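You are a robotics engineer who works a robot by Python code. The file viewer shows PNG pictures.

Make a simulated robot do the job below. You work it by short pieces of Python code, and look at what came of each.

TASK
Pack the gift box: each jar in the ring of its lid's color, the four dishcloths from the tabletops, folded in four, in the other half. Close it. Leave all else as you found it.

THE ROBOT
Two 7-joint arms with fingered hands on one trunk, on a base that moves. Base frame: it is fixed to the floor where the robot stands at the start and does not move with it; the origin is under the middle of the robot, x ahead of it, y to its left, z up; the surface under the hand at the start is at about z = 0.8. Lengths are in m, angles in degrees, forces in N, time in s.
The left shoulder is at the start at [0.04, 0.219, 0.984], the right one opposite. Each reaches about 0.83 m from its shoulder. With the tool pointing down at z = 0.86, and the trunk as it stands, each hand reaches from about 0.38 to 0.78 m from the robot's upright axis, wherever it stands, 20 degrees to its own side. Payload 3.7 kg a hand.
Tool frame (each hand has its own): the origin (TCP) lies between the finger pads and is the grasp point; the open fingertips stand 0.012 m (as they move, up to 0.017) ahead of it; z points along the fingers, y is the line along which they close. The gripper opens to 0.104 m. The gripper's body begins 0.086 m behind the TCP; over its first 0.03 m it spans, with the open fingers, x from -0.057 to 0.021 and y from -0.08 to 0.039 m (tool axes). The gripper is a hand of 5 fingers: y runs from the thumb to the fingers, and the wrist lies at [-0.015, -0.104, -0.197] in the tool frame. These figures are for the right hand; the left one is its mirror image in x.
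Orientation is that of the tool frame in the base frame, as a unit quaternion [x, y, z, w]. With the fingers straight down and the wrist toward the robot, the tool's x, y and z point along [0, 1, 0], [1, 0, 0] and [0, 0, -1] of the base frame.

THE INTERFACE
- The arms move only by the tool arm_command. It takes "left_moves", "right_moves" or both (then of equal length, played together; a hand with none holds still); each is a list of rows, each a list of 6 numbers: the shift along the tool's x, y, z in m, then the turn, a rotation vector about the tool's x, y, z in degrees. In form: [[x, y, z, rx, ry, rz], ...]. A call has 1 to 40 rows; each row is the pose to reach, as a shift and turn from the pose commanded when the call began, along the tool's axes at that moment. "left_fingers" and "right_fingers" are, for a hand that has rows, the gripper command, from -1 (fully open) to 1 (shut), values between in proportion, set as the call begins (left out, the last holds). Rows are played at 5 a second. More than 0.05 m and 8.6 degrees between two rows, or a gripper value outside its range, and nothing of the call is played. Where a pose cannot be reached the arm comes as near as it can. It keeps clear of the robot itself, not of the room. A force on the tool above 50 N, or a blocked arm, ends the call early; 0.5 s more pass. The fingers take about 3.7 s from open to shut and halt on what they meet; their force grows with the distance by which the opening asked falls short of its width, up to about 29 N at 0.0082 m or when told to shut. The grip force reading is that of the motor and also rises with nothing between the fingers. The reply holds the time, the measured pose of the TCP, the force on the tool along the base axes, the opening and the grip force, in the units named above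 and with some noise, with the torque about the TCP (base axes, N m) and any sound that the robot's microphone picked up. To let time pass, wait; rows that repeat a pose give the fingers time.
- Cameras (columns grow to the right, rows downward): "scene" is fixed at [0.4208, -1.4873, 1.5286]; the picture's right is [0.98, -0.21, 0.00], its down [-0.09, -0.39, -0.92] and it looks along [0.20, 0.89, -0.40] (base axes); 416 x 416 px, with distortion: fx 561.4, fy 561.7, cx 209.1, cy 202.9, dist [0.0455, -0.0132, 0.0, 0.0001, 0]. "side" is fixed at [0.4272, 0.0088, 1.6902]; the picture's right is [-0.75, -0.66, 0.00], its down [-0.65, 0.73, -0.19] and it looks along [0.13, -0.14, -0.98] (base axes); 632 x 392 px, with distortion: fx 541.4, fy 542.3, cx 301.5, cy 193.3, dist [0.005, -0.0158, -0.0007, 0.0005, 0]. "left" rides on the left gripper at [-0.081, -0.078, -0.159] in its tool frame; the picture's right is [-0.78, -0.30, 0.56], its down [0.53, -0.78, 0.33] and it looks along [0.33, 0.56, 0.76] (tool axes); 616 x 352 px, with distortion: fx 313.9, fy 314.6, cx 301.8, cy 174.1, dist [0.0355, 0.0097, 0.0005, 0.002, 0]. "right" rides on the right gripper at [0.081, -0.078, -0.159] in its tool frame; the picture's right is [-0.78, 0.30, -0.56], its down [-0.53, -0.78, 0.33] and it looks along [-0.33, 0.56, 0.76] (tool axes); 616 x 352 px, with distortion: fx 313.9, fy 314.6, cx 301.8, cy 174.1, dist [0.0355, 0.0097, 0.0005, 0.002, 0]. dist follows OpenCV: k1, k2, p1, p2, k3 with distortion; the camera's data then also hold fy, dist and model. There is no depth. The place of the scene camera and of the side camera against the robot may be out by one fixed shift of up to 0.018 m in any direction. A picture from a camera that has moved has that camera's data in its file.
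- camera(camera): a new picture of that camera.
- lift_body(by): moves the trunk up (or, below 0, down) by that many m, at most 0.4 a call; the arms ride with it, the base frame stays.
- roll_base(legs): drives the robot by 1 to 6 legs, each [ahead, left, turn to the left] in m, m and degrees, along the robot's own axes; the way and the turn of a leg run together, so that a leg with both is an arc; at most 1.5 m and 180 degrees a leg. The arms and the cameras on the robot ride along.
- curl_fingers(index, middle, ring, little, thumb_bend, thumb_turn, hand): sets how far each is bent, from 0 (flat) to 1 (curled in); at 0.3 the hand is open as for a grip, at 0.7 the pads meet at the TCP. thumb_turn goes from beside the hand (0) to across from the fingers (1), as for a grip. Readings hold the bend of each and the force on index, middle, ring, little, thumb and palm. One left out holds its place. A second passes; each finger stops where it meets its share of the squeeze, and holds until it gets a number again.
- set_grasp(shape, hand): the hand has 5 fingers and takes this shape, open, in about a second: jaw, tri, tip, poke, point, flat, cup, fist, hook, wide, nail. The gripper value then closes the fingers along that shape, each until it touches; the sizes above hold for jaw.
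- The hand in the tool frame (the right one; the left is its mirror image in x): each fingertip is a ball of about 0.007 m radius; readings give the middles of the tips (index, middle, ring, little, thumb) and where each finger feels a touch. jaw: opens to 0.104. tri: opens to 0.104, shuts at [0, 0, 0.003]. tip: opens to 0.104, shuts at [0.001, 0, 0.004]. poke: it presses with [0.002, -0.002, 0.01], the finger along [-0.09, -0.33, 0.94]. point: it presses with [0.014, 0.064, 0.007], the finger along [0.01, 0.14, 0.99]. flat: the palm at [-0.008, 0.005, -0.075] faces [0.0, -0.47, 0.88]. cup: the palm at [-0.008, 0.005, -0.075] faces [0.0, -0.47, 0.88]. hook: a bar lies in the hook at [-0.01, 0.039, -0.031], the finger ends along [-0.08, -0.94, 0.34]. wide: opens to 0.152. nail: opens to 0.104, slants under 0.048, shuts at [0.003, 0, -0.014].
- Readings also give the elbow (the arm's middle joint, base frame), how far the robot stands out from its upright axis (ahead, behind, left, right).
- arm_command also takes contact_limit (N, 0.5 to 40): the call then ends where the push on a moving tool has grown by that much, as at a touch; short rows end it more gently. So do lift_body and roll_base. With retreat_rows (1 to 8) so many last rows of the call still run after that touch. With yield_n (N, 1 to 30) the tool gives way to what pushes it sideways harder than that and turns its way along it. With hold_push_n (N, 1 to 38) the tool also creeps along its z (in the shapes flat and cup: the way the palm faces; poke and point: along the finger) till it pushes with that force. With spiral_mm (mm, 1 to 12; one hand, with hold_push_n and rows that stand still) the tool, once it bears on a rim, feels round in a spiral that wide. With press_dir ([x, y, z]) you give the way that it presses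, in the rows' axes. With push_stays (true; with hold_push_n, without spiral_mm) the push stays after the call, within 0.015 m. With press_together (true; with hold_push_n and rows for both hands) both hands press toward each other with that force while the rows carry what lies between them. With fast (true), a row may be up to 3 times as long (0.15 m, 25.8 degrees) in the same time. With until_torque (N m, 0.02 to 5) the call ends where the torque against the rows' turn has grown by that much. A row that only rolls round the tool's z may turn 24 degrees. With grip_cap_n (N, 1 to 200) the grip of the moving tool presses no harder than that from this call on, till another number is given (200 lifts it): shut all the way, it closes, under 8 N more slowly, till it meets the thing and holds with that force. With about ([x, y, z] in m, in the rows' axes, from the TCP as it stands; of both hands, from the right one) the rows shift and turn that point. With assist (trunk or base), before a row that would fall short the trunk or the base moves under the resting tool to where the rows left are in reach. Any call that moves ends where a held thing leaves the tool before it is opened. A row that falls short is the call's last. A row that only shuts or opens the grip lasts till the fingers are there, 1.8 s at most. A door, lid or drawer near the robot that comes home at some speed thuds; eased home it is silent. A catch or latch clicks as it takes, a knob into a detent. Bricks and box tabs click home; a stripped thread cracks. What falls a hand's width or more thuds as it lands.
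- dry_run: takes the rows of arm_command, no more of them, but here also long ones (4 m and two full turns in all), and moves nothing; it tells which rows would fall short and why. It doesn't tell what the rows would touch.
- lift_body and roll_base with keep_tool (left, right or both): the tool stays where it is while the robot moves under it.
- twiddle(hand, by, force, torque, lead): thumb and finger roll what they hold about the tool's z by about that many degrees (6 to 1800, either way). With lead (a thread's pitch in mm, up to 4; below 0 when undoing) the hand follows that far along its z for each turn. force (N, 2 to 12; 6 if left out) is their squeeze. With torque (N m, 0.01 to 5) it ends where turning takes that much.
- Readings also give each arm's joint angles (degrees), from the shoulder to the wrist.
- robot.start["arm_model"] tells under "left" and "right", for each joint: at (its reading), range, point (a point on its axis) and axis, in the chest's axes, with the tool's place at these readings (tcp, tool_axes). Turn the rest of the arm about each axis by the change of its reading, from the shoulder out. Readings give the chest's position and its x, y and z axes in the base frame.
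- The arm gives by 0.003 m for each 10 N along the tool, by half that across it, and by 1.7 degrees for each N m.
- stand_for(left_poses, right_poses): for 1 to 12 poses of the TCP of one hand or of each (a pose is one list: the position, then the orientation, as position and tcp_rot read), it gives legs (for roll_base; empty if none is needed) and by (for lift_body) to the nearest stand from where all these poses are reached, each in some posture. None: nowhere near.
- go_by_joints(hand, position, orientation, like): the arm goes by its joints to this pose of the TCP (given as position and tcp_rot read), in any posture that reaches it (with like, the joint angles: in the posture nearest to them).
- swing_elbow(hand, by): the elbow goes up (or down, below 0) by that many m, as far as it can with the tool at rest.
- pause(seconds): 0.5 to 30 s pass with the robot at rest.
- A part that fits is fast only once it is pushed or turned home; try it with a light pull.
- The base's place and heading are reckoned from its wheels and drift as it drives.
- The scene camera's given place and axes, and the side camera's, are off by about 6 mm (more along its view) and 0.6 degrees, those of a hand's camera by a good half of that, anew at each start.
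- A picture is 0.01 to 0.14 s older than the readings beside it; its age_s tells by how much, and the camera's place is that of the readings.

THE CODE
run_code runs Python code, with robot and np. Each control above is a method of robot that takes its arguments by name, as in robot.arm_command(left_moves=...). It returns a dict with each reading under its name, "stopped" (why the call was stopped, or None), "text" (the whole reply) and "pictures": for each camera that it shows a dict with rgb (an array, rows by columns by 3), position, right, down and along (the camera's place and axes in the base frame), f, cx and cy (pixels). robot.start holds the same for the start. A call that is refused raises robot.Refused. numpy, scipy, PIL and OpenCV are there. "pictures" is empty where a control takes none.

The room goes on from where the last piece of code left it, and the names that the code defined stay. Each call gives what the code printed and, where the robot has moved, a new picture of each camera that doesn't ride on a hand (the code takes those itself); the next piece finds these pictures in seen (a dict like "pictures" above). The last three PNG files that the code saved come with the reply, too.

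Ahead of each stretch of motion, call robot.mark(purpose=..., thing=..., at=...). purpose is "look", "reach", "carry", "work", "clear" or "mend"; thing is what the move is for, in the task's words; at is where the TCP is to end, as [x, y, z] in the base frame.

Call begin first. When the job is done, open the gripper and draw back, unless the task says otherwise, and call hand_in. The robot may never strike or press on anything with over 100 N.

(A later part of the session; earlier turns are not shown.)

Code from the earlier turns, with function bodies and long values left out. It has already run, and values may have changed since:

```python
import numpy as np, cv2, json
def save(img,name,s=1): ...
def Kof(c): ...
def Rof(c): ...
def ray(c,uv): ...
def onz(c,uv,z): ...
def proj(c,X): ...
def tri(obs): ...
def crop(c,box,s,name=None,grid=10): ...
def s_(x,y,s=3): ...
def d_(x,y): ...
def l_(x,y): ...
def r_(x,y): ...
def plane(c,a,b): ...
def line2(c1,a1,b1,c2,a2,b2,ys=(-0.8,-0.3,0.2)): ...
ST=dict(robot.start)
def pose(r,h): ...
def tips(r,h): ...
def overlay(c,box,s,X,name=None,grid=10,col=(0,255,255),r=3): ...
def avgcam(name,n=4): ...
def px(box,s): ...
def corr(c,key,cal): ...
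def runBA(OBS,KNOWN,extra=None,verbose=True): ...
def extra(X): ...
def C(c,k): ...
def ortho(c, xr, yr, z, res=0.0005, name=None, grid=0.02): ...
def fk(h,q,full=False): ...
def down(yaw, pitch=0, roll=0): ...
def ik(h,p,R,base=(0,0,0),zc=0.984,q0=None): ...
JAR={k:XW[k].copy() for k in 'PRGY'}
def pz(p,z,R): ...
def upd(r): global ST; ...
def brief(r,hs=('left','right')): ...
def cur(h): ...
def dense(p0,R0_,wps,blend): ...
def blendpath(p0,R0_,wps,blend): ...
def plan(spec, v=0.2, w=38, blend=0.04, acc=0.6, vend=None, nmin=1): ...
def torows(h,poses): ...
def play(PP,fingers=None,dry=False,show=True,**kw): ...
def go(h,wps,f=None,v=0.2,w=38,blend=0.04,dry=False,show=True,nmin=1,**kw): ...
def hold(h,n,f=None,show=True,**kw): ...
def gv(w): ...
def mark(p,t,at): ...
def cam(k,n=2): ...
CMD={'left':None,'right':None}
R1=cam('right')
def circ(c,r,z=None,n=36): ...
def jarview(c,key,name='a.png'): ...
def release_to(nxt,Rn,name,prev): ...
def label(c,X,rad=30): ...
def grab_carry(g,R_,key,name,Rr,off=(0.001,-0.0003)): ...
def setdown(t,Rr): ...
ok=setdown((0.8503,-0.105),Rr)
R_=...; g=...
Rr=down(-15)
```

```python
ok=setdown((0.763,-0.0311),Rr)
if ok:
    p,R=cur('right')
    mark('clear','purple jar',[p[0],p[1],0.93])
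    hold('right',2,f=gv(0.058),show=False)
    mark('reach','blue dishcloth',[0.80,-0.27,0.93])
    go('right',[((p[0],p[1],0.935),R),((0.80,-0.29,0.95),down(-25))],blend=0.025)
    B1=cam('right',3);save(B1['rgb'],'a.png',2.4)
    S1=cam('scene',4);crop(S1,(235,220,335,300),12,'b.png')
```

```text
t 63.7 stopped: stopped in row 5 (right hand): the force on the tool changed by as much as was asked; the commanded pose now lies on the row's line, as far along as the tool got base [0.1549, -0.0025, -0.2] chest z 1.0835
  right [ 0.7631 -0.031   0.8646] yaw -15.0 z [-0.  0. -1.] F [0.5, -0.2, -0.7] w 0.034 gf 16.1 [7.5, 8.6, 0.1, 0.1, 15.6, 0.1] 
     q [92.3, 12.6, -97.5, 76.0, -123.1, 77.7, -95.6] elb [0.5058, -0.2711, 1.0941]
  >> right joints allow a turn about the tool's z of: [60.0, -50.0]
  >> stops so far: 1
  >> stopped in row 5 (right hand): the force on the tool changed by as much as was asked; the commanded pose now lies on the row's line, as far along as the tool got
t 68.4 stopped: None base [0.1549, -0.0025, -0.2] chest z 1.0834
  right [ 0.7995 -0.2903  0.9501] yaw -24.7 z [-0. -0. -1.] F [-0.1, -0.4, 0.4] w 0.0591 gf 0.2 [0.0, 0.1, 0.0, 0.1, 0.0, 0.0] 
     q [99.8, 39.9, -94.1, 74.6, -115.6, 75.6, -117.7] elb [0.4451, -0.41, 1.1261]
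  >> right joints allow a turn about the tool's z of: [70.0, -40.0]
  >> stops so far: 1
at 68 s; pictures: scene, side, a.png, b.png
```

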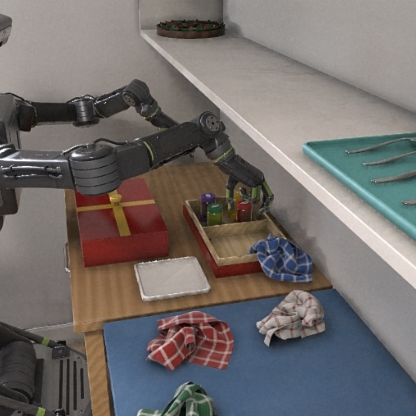

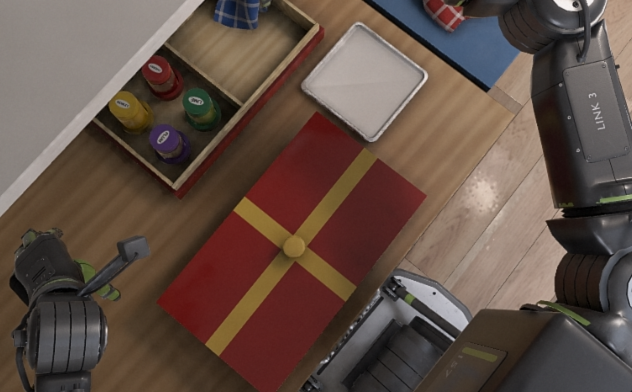

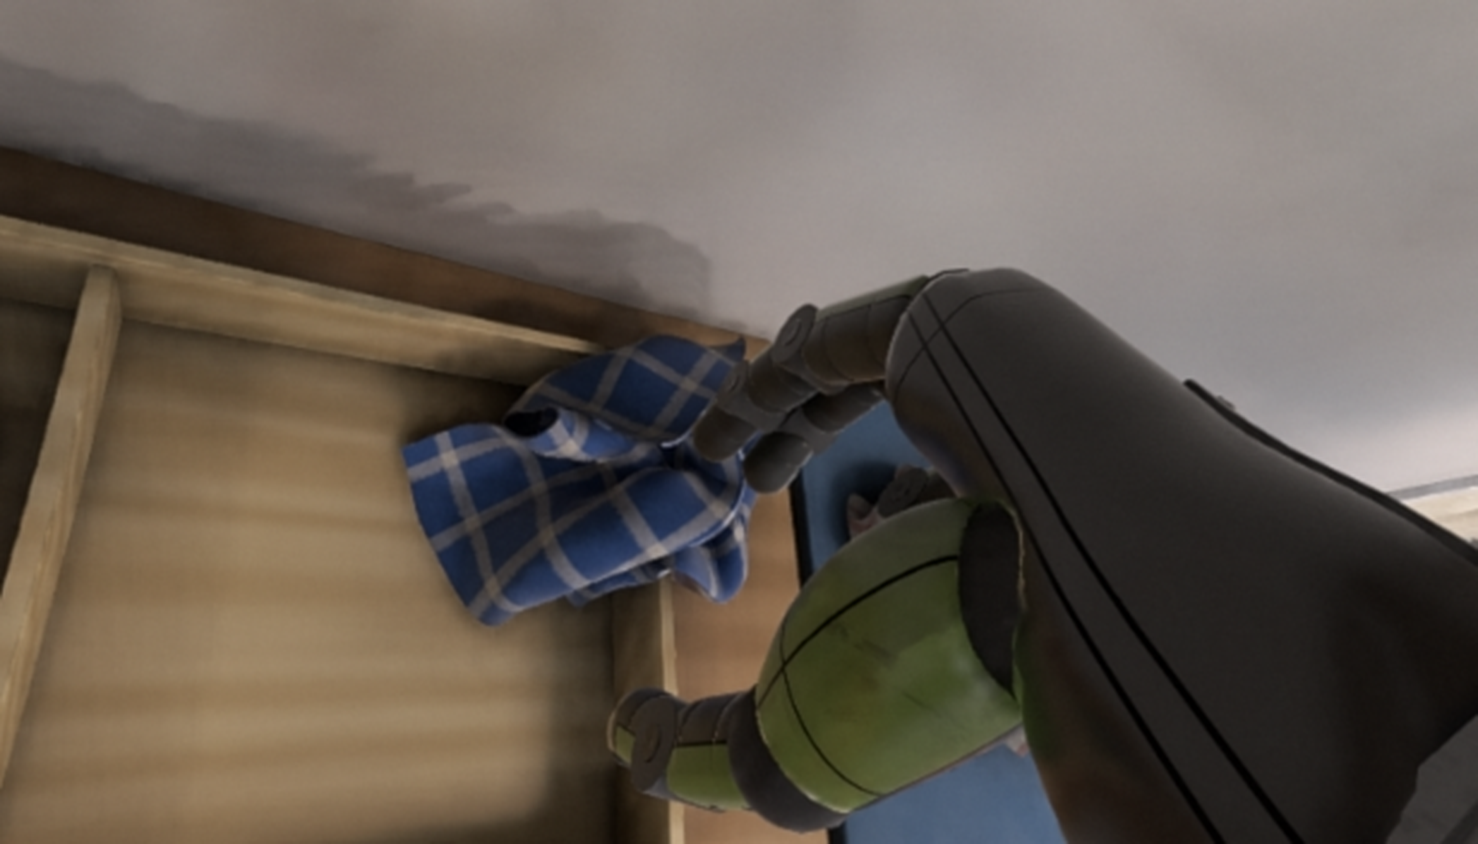

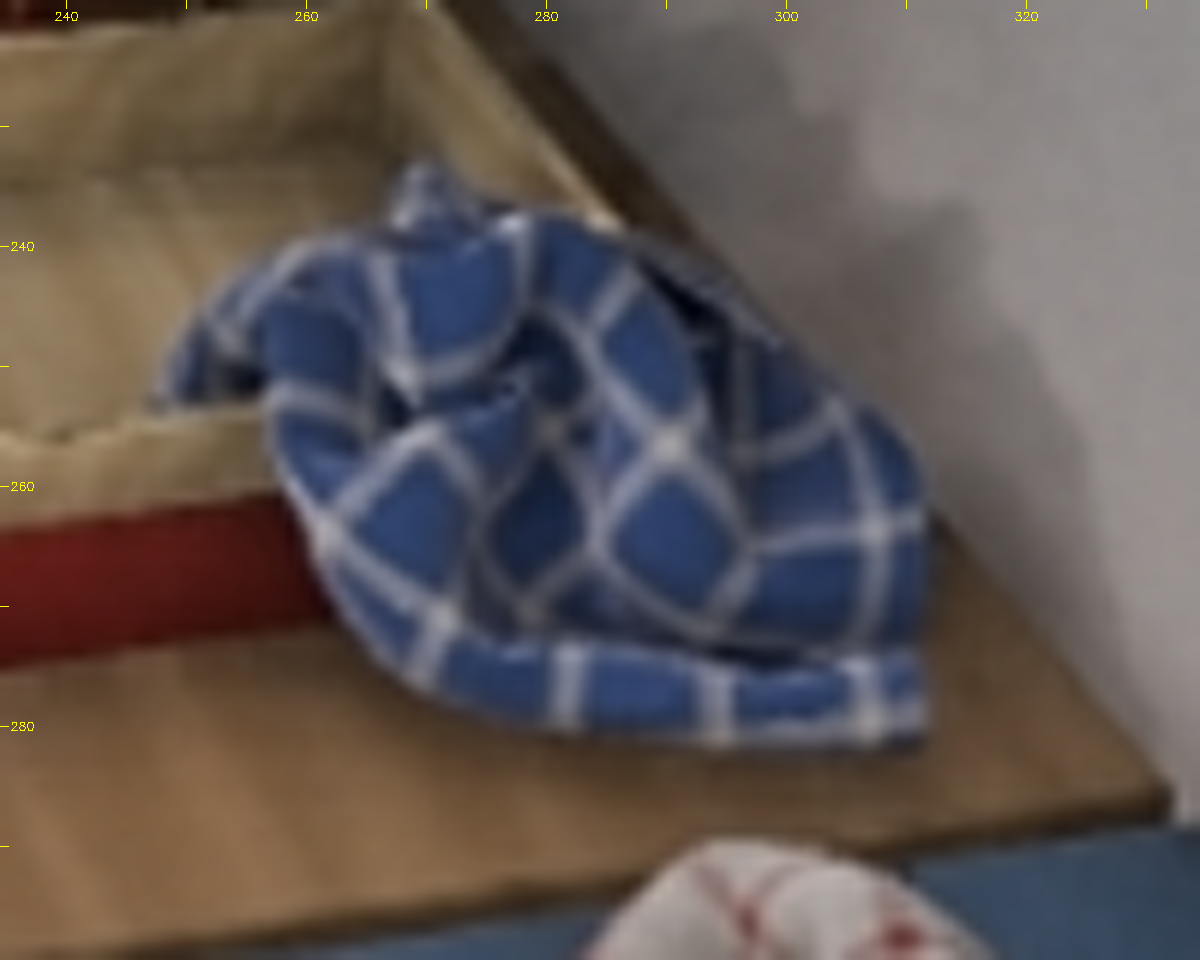

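```python
D1=cam('side',4)
a=crop(B1,(155,125,325,275),6,None);b=crop(R1,(185,70,305,170),9,None)
save(np.hstack([a,b]),'a.png')
crop(D1,(195,0,285,45),12,'b.png')
```

```text
at 68 s; pictures: b.png
```

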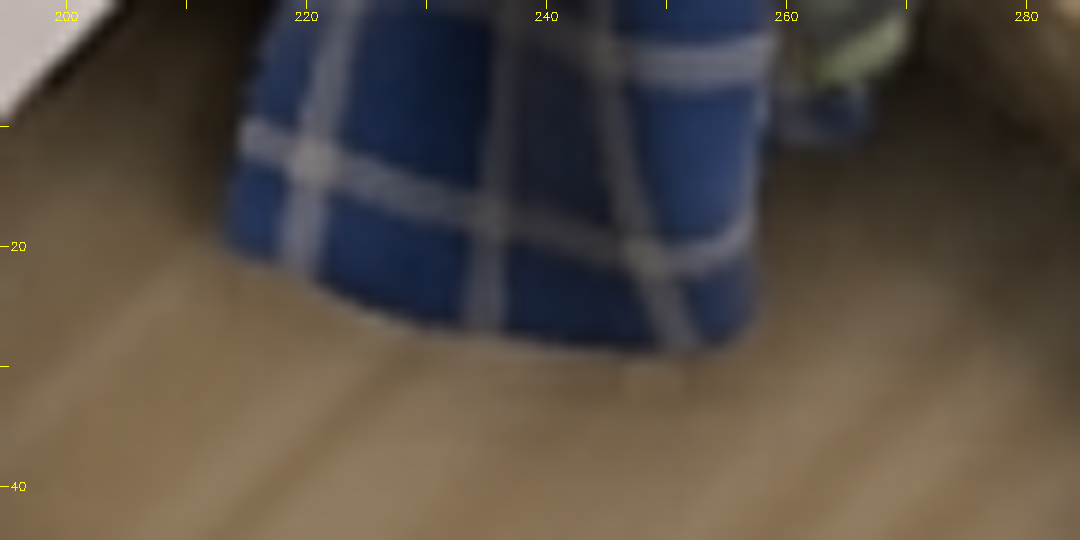

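```python
crop(B1,(155,125,325,275),7,'c.png');crop(R1,(185,70,305,170),9,'d.png')
```

```text
at 68 s; pictures: c.png, d.png
```

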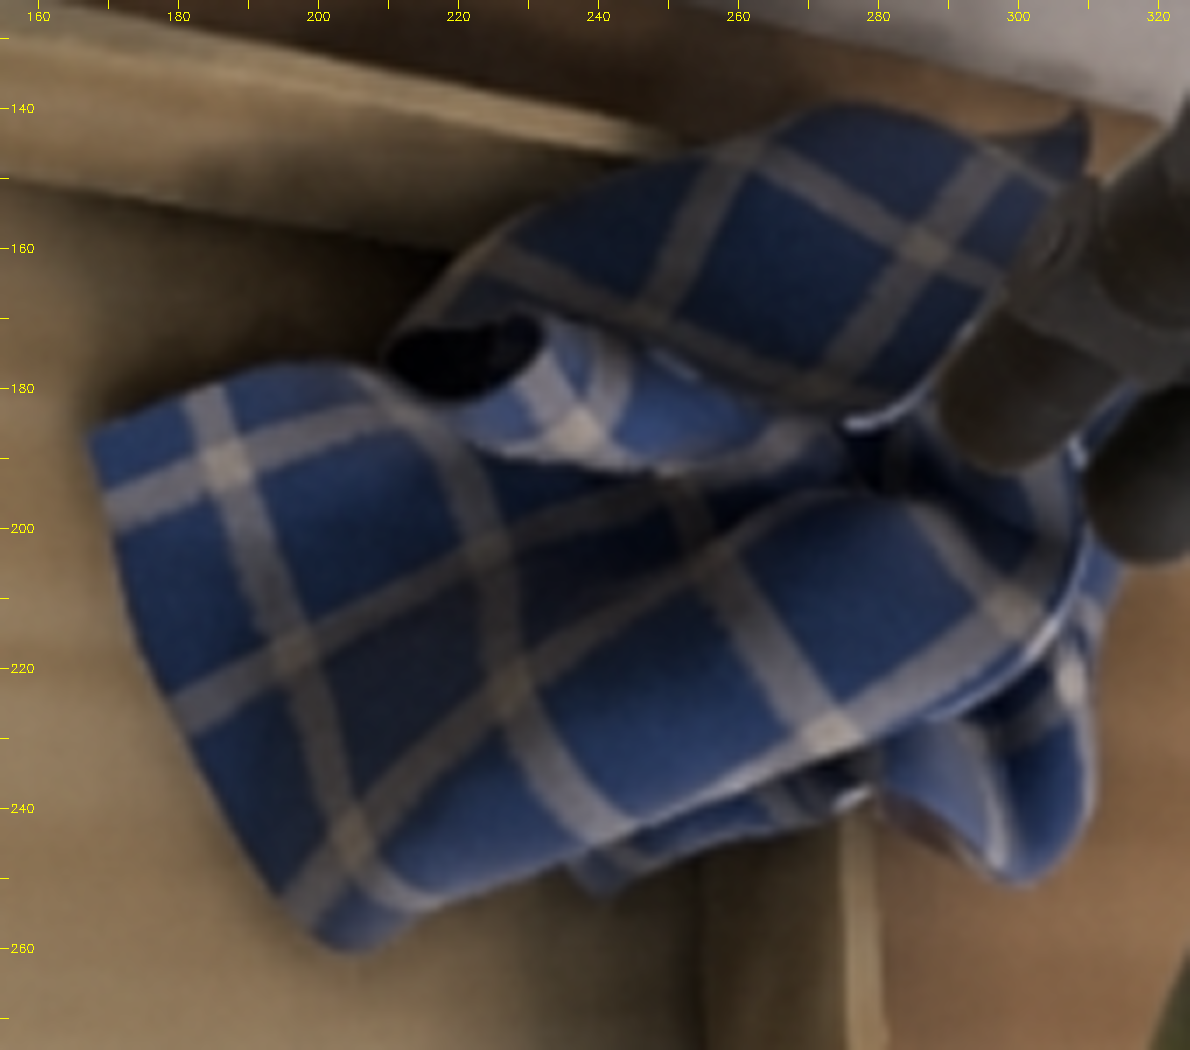

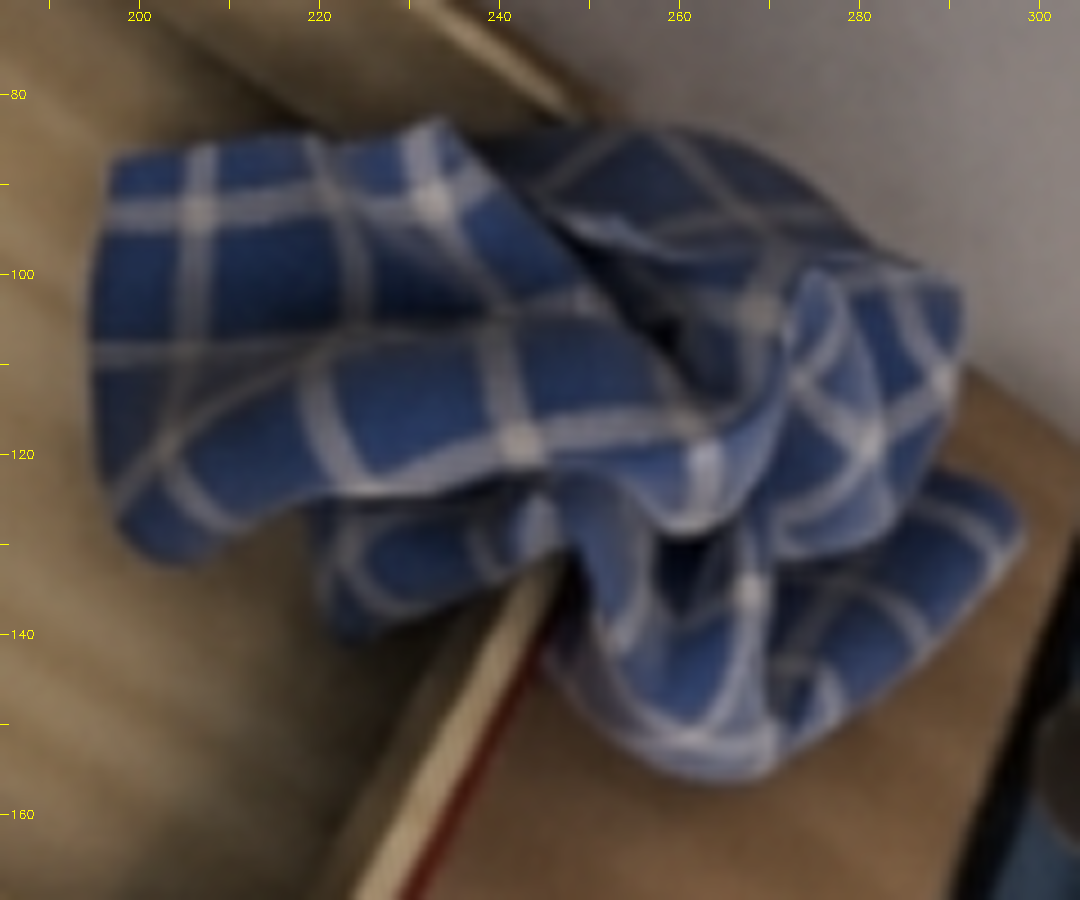

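```python
b=px((155,125),7);r1=px((185,70),9);dd=px((195,0),12)
F={'corner':(b(85,432),r1(107,162),dd(222,243)),'c11':(b(226,463),r1(197,213),dd(314,162)),'c12':(b(295,652),r1(190,351),dd(493,216)),'c13':(b(350,847),r1(168,447),dd(648,263)),
'e2':(b(180,720),r1(88,353),dd(484,335)),'c22':(b(490,552),r1(354,338),None),'c23':(b(508,686),r1(313,362),dd(603,62)),'c31':(b(578,432),r1(432,202),None),'c34':(b(833,742),r1(521,443),None),'c44':(b(1015,610),r1(688,421),None)}
for k,(u1,u2,u3) in F.items():
    print(k,*tri([(B1,u1),(R1,u2)]),*(tri([(B1,u1),(R1,u2),(D1,u3)]) if u3 else ()))
```

```text
corner [ 0.8687 -0.2405  0.806 ] [0.002, 0.002] [ 0.87   -0.2405  0.8055] [0.0018, 0.0025, 0.0018]
c11 [ 0.8643 -0.2574  0.8145] [0.0015, 0.0015] [ 0.8658 -0.2572  0.813 ] [0.0018, 0.0016, 0.0013]
c12 [ 0.8401 -0.2694  0.8122] [0.0013, 0.0013] [ 0.8413 -0.2691  0.8111] [0.0017, 0.0014, 0.0015]
c13 [ 0.8127 -0.2752  0.8237] [0.001, 0.001] [ 0.8138 -0.2748  0.8231] [0.0015, 0.0012, 0.0017]
e2 [ 0.8307 -0.2563  0.8076] [0.0015, 0.0015] [ 0.8318 -0.256   0.8065] [0.0019, 0.0015, 0.0013]
c22 [ 0.8525 -0.2905  0.8267] [0.0015, 0.0015]
c23 [ 0.8295 -0.2866  0.8449] [0.0016, 0.0016] [ 0.8305 -0.2863  0.844 ] [0.002, 0.0016, 0.0015]
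c31 [ 0.8579 -0.2877  0.8626] [0.0015, 0.0015]
c34 [ 0.8196 -0.3187  0.872 ] [0.0011, 0.0011]
c44 [ 0.8354 -0.3388  0.8831] [0.0015, 0.0015]
at 68 s; pictures: none, as the robot has not moved
```

```python
def base_now():
    b=ST['robot x, y, heading'];c=ST['chest position'];ax=np.array(ST['chest axes'][0]);return (c[0],c[1],np.degrees(np.arctan2(ax[1],ax[0])))
def ikn(h,p,R): return ik(h,p,R,base_now(),ST['chest position'][2],ST[h+'_joint angles'])
for yaw in (-60,-70,-80,-90):
  for roll in (0,10,15,20,30):
    R=down(yaw,0,roll)
    print(yaw,roll,R.apply([0,0,1]).round(2),*ikn('right',(0.86,-0.25,0.813),R))
ortho(B1,(0.70,0.93),(-0.40,-0.14),0.845,0.00025,'a.png')
```

```text
-60 0 [ 0.  0. -1.] [  84.    4.  -98.   19. -121.   74.  -97.] 0.0 [ 0.51 -0.22  1.05]
-60 10 [ 0.15  0.09 -0.98] [  85.   18.  -97.   45. -126.   73.  -80.] 0.0 [ 0.5  -0.3   1.05]
-60 15 [ 0.22  0.13 -0.97] [  84.   22.  -96.   53. -129.   71.  -74.] 0.0 [ 0.49 -0.32  1.05]
-60 20 [ 0.3   0.17 -0.94] [  82.   26.  -94.   59. -133.   69.  -68.] 0.0 [ 0.48 -0.34  1.04]
-60 30 [ 0.43  0.25 -0.87] [  78.   32.  -90.   68. -143.   64.  -58.] 0.0 [ 0.47 -0.37  1.03]
-70 0 [ 0.  0. -1.] [  84.   -2. -115.    8. -104.   75.  -93.] 8.3 [ 0.51 -0.19  1.05]
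-70 10 [ 0.16  0.06 -0.98] [  85.   12.  -98.   36. -125.   77.  -75.] 0.0 [ 0.51 -0.27  1.05]
-70 15 [ 0.24  0.09 -0.97] [  84.   17.  -97.   46. -128.   76.  -67.] 0.0 [ 0.5  -0.3   1.05]
-70 20 [ 0.32  0.12 -0.94] [  83.   21.  -96.   53. -133.   74.  -61.] 0.0 [ 0.49 -0.32  1.05]
-70 30 [ 0.47  0.17 -0.87] [  79.   27.  -92.   64. -143.   71.  -50.] 0.0 [ 0.48 -0.35  1.03]
-80 0 [ 0.  0. -1.] [  85.   -3. -117.    8. -102.   78.  -84.] 19.1 [ 0.51 -0.19  1.05]
-80 10 [ 0.17  0.03 -0.98] [  84.    2.  -99.   18. -122.   78.  -74.] 0.0 [ 0.51 -0.21  1.05]
-80 15 [ 0.25  0.04 -0.97] [  84.   11.  -98.   35. -126.   80.  -63.] 0.0 [ 0.51 -0.26  1.05]
-80 20 [ 0.34  0.06 -0.94] [  83.   16.  -97.   45. -131.   79.  -55.] 0.0 [ 0.5  -0.29  1.05]
-80 30 [ 0.49  0.09 -0.87] [  80.   22.  -94.   58. -141.   78.  -43.] 0.0 [ 0.49 -0.32  1.03]
-90 0 [ 0.  0. -1.] [  85.   -3. -116.    8. -102.   81.  -76.] 30.1 [ 0.51 -0.19  1.05]
-90 10 [ 0.17  0.   -0.98] [  84.   -3. -115.    8. -105.   79.  -70.] 10.0 [ 0.51 -0.18  1.04]
-90 15 [ 0.26  0.   -0.97] [  83.   -3. -101.    8. -121.   78.  -67.] 0.2 [ 0.51 -0.18  1.04]
-90 20 [ 0.34  0.   -0.94] [  83.    8.  -98.   32. -128.   82.  -52.] 0.0 [ 0.51 -0.25  1.04]
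-90 30 [ 0.5   0.   -0.87] [  81.   16.  -96.   50. -138.   82.  -37.] 0.0 [ 0.5  -0.29  1.04]
at 68 s; pictures: a.png
```

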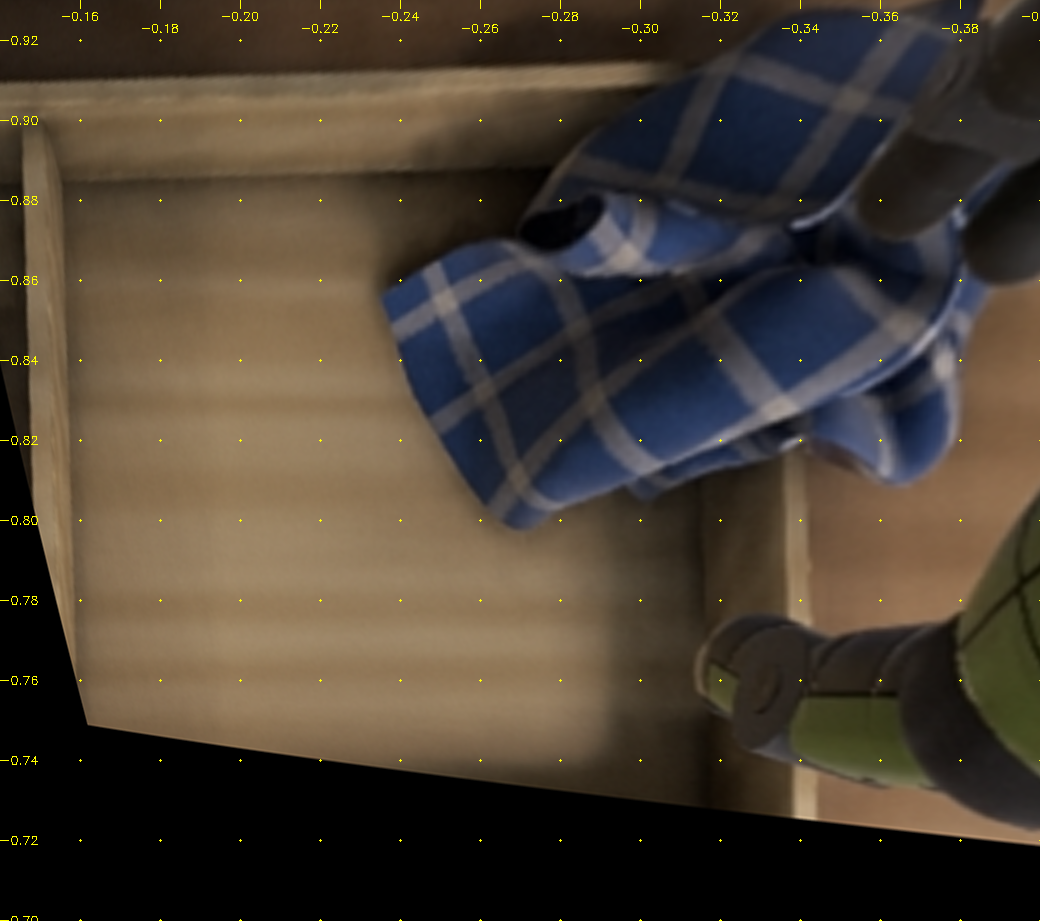

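```python
R_=down(-70,3,8)
mark('reach','blue dishcloth',[0.858,-0.25,0.814])
go('right',[((0.845,-0.23,0.91),R_),((0.853,-0.228,0.858),R_)],f=gv(0.036),blend=0.03)
c=cam('right',3);overlay(c,(130,90,430,352),4.5,[(0.869,-0.2405,0.806),(0.8643,-0.2574,0.8145)],'a.png',20);print(ST['right_fingertips'])
```

```text
t 71.5 stopped: None base [0.1549, -0.0025, -0.2] chest z 1.0833
  right [ 0.853  -0.2292  0.8583] yaw -70.6 z [ 0.15 -0.01 -0.99] F [0.2, -0.4, -1.0] w 0.0366 gf 0.1 [0.1, 0.0, 0.0, 0.1, 0.0, 0.0] 
     q [89.1, 10.3, -98.1, 39.4, -125.2, 85.3, -74.0] elb [0.5079, -0.259, 1.076]
  >> right joints allow a turn about the tool's z of: [10.0, -90.0]
  >> stops so far: 1
[[0.0087, 0.0235, 0.0038], [-0.0084, 0.0256, 0.0043], [-0.025, -0.0065, -0.0544], [-0.0357, -0.008, -0.0616], [-0.0003, -0.0259, 0.0024]]
at 72 s; pictures: scene, side, a.png
```

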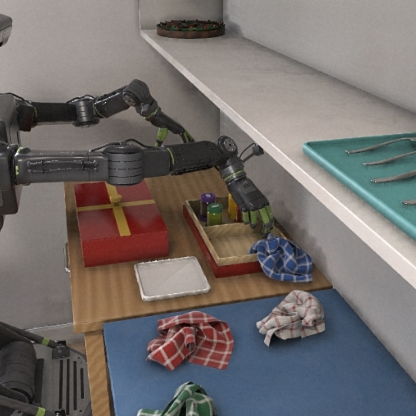

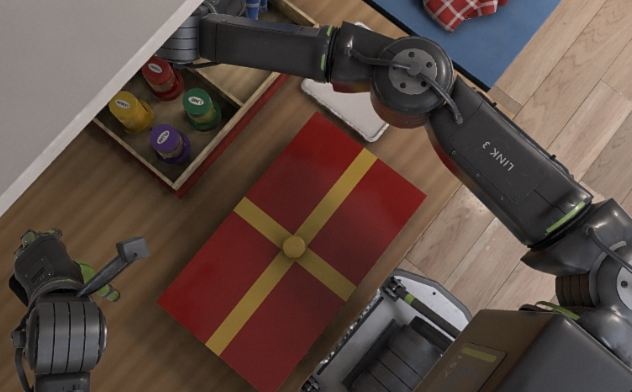

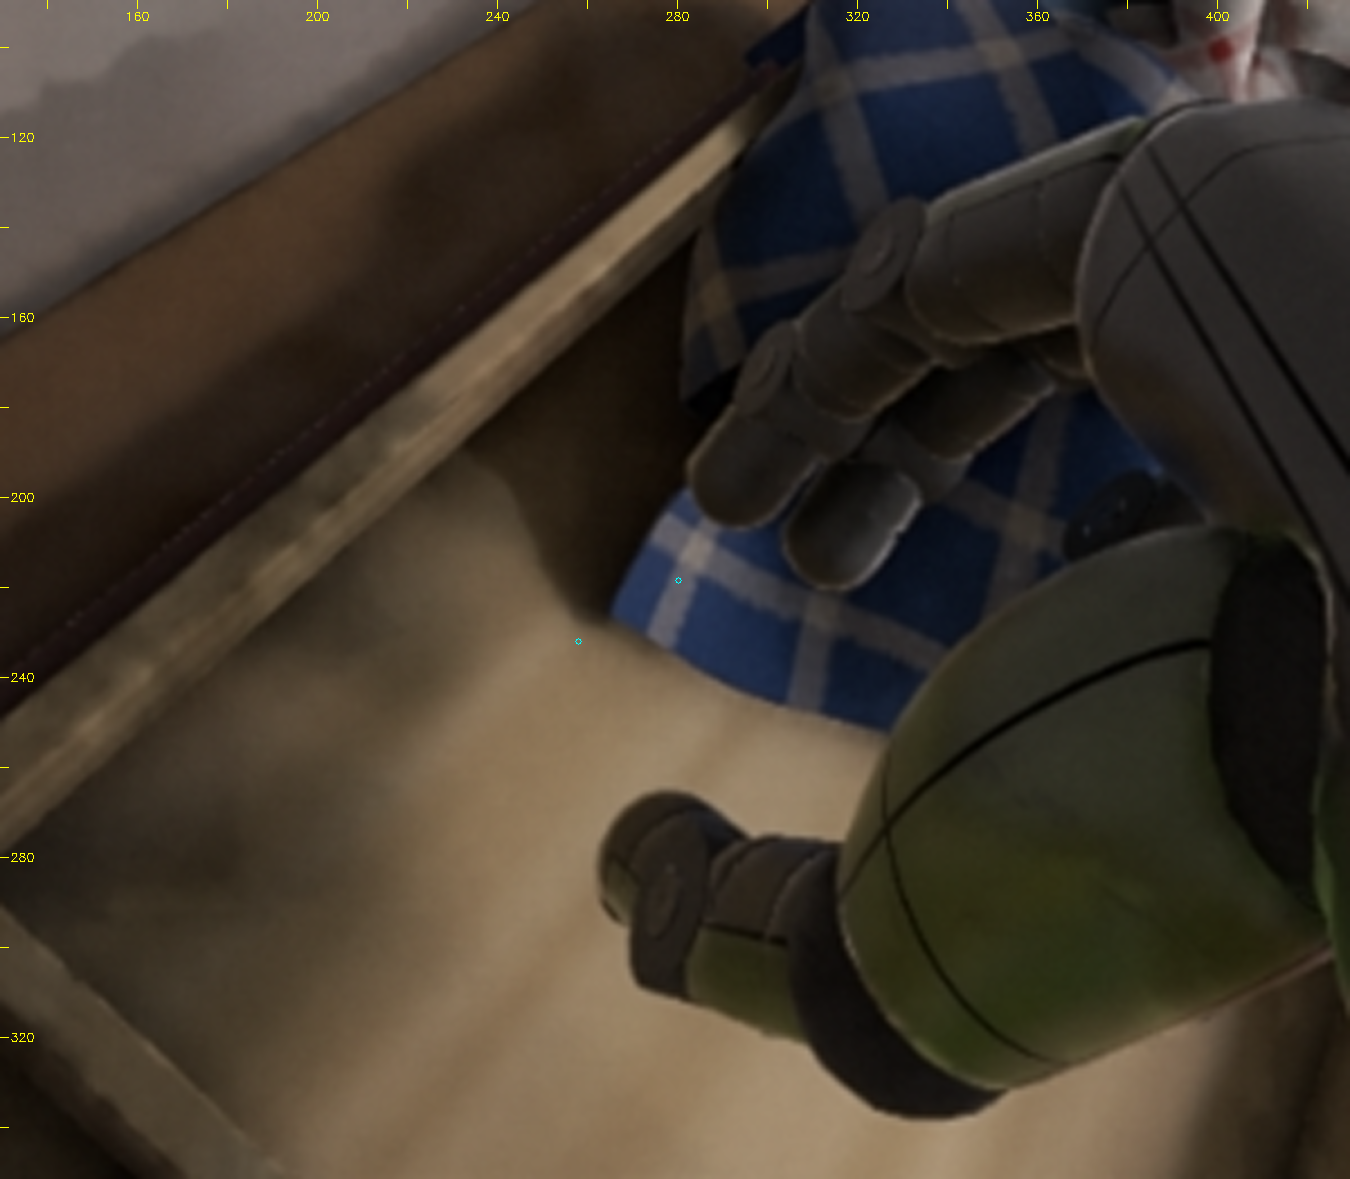

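```python
print(onz(c,(265,226),0.805))
r=go('right',[((0.8545,-0.250,0.828),R_),((0.855,-0.255,0.807),R_)],v=0.05,blend=0.01,contact_limit=3)
print(tips(r,'right'))
c1=cam('right',2)
crop(c1,(130,90,430,352),4,'a.png',20)
```

```text
[ 0.8682 -0.2489  0.805 ]
t 74.2 stopped: stopped in row 7 (right hand): the force on the tool changed by as much as was asked; the commanded pose now lies on the row's line, as far along as the tool got base [0.1549, -0.0025, -0.2] chest z 1.0833
  right [ 0.8547 -0.2531  0.8191] yaw -70.6 z [ 0.15 -0.01 -0.99] F [-0.2, 0.3, 1.1] w 0.037 gf 0.0 [0.0, 0.1, 0.1, 0.0, 1.0, 0.1] 
     q [85.5, 11.7, -99.2, 37.5, -126.1, 80.4, -74.1] elb [0.505, -0.2669, 1.0561]
  >> right joints allow a turn about the tool's z of: [10.0, -80.0]
  >> stops so far: 1
  >> stopped in row 7 (right hand): the force on the tool changed by as much as was asked; the commanded pose now lies on the row's line, as far along as the tool got
[[ 0.8712 -0.2723  0.8178]
 [ 0.856  -0.2801  0.8151]
 [ 0.8213 -0.2551  0.8692]
 [ 0.8097 -0.2573  0.8747]
 [ 0.8462 -0.2288  0.8153]]
at 74 s; pictures: scene, side, a.png
```

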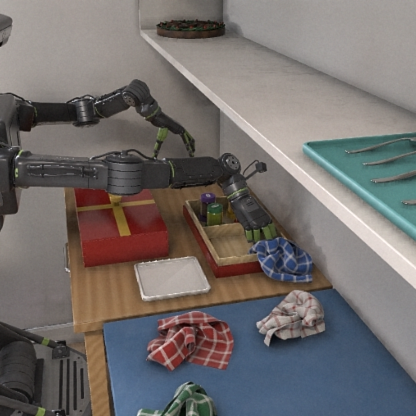

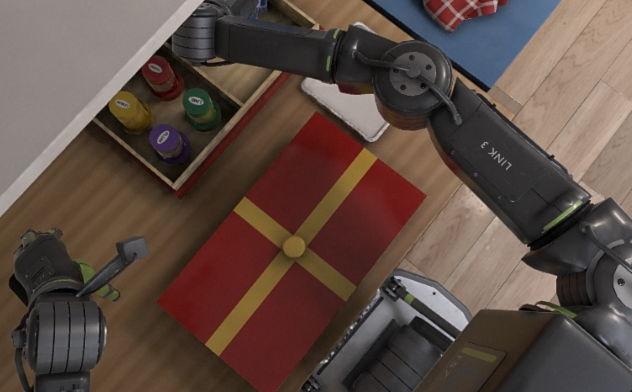

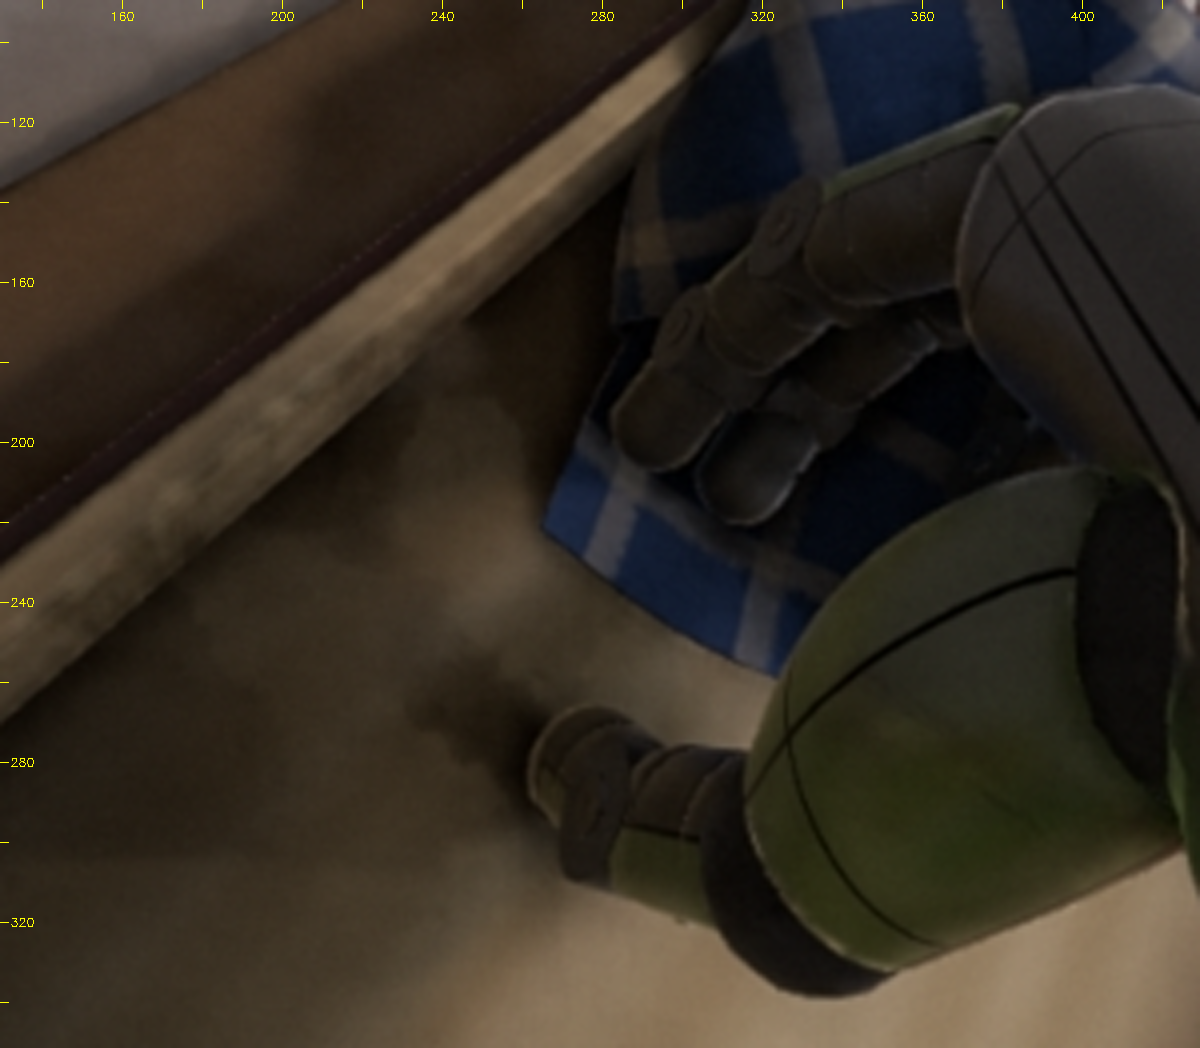

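```python
r=hold('right',8,f=1,grip_cap_n=200,hold_push_n=3)
CMD['right']=None
print(r['right_fingertips'])
c1=cam('right',2)
crop(c1,(130,90,430,352),4,'a.png',20)
```

```text
t 78.2 stopped: None base [0.1549, -0.0025, -0.2] chest z 1.0834
  right [ 0.8545 -0.2534  0.8193] yaw -70.6 z [ 0.15 -0.01 -0.99] F [-0.4, -0.8, 3.1] w 0.0 gf 29.0 [0.1, 0.0, 0.0, 0.0, 0.0, 0.0] 
     q [85.4, 11.7, -99.2, 37.3, -126.1, 80.4, -74.1] elb [0.5062, -0.266, 1.0559]
  >> right joints allow a turn about the tool's z of: [10.0, -80.0]
  >> stops so far: 1
[[0.0107, -0.0002, 0.0031], [-0.0089, -0.0019, 0.0037], [-0.0252, -0.0049, -0.0649], [-0.0377, -0.0057, -0.0714], [0.0006, 0.001, 0.0011]]
at 78 s; pictures: scene, side, a.png
```

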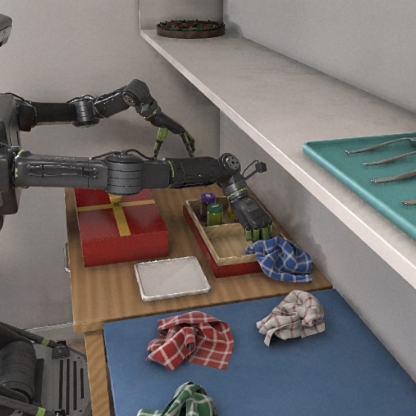

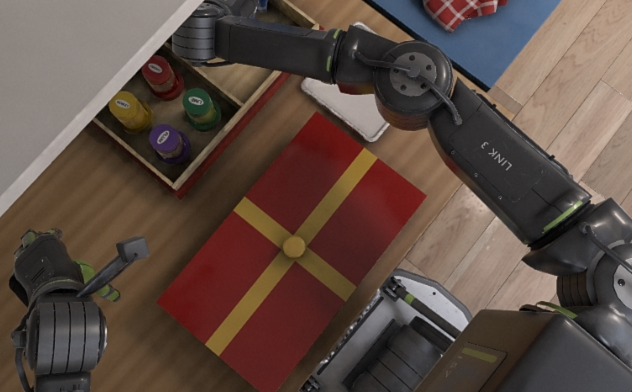

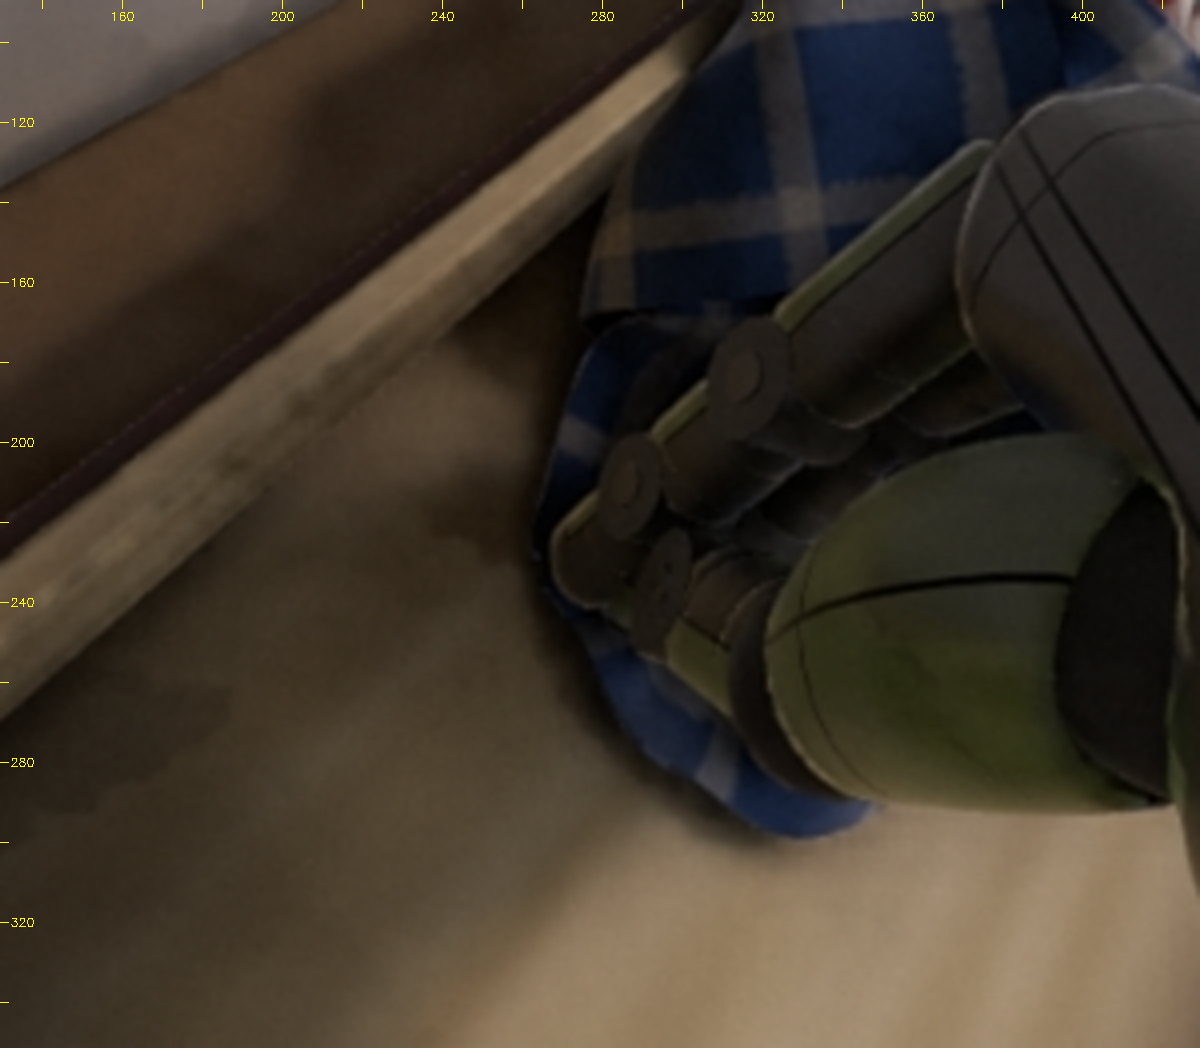

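```python
p,R=cur('right')
mark('carry','blue dishcloth',[0.84,-0.25,0.87])
r=go('right',[((0.848,-0.25,0.865),R_)],v=0.08)
print(r['right_fingertips'])
c1=cam('right',2)
crop(c1,(130,90,430,352),4,'a.png',20)
crop(cam('scene',3),(215,190,335,300),9,'b.png')
```

```text
t 79.6 stopped: None base [0.1549, -0.0025, -0.2] chest z 1.0833
  right [ 0.8478 -0.25    0.864 ] yaw -70.1 z [ 0.15  0.   -0.99] F [0.0, 0.0, 0.4] w 0.0 gf 2.4 [0.0, 0.0, 0.1, 0.1, 0.0, 0.0] 
     q [90.1, 15.3, -98.3, 45.4, -124.7, 85.5, -73.6] elb [0.5031, -0.2856, 1.0819]
  >> right joints allow a turn about the tool's z of: [10.0, -90.0]
  >> stops so far: 1
[[0.0091, 0.0039, 0.0042], [-0.009, 0.0011, 0.0028], [-0.0241, -0.0061, -0.0582], [-0.0369, -0.0081, -0.0649], [0.0004, -0.0022, 0.002]]
at 80 s; pictures: scene, side, a.png, b.png
```

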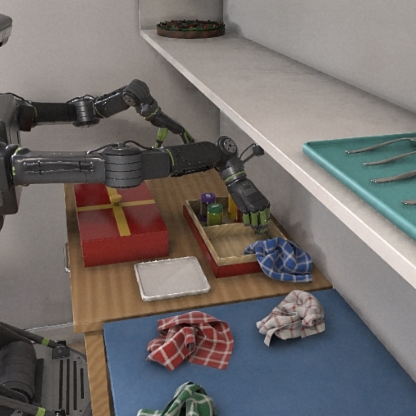

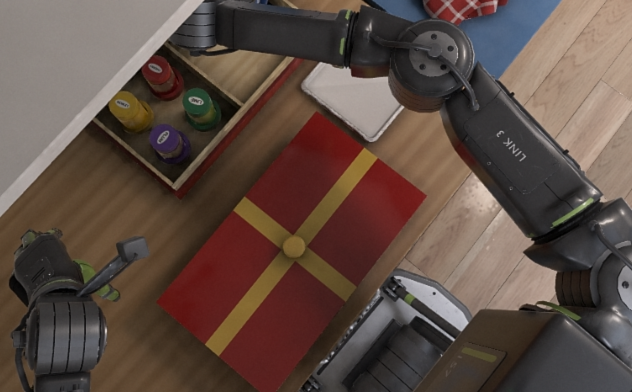

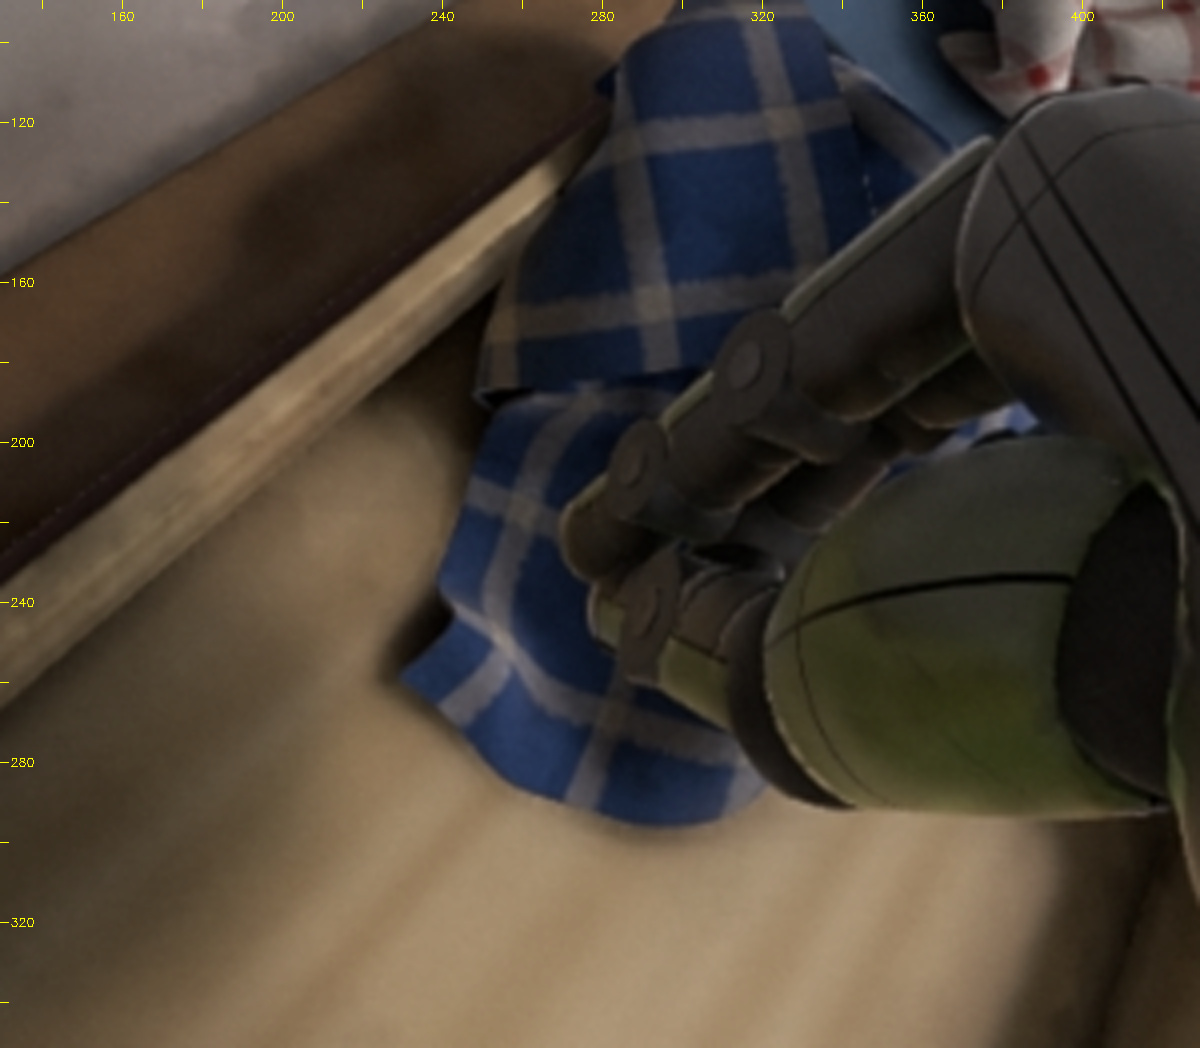

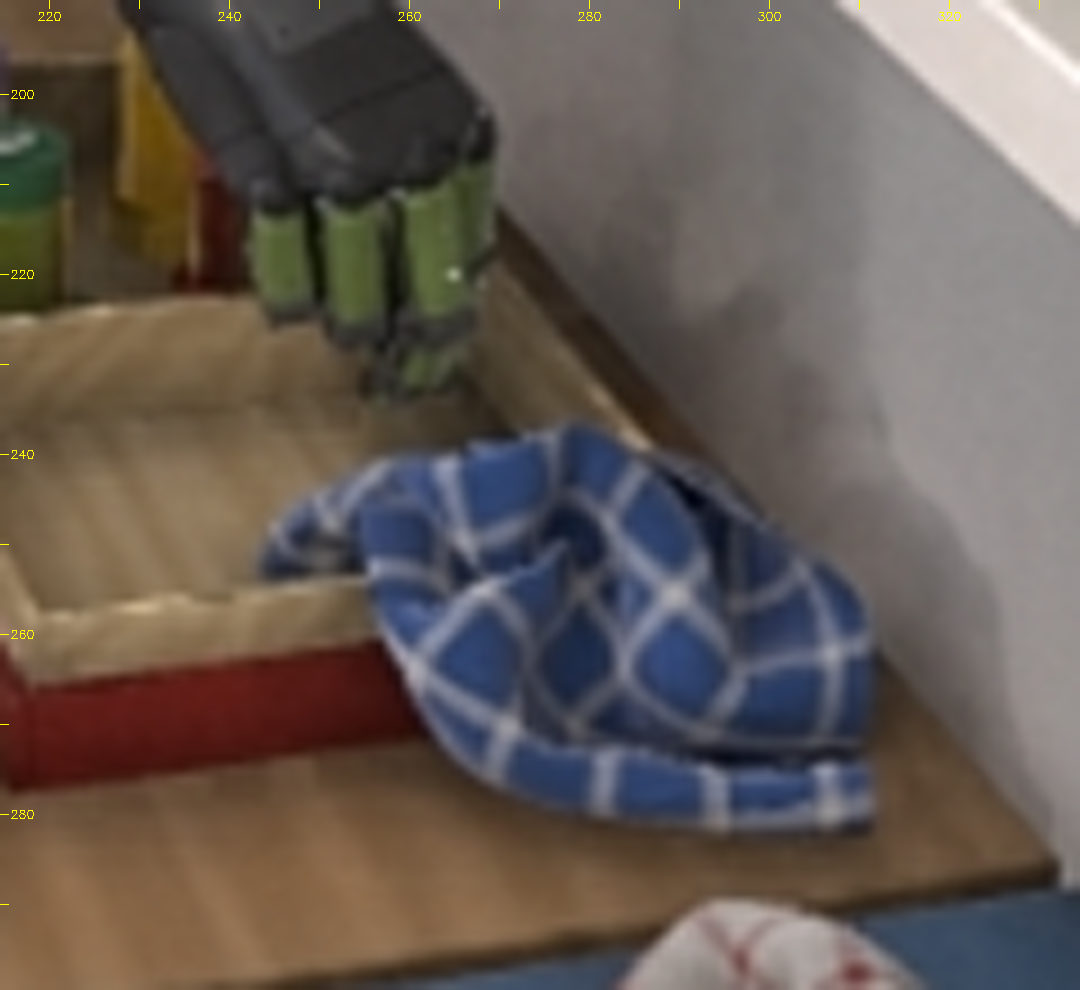

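```python
ortho(c1,(0.78,0.92),(-0.33,-0.19),0.808,0.00014,'a.png',0.01)
```

```text
at 80 s; pictures: a.png
```

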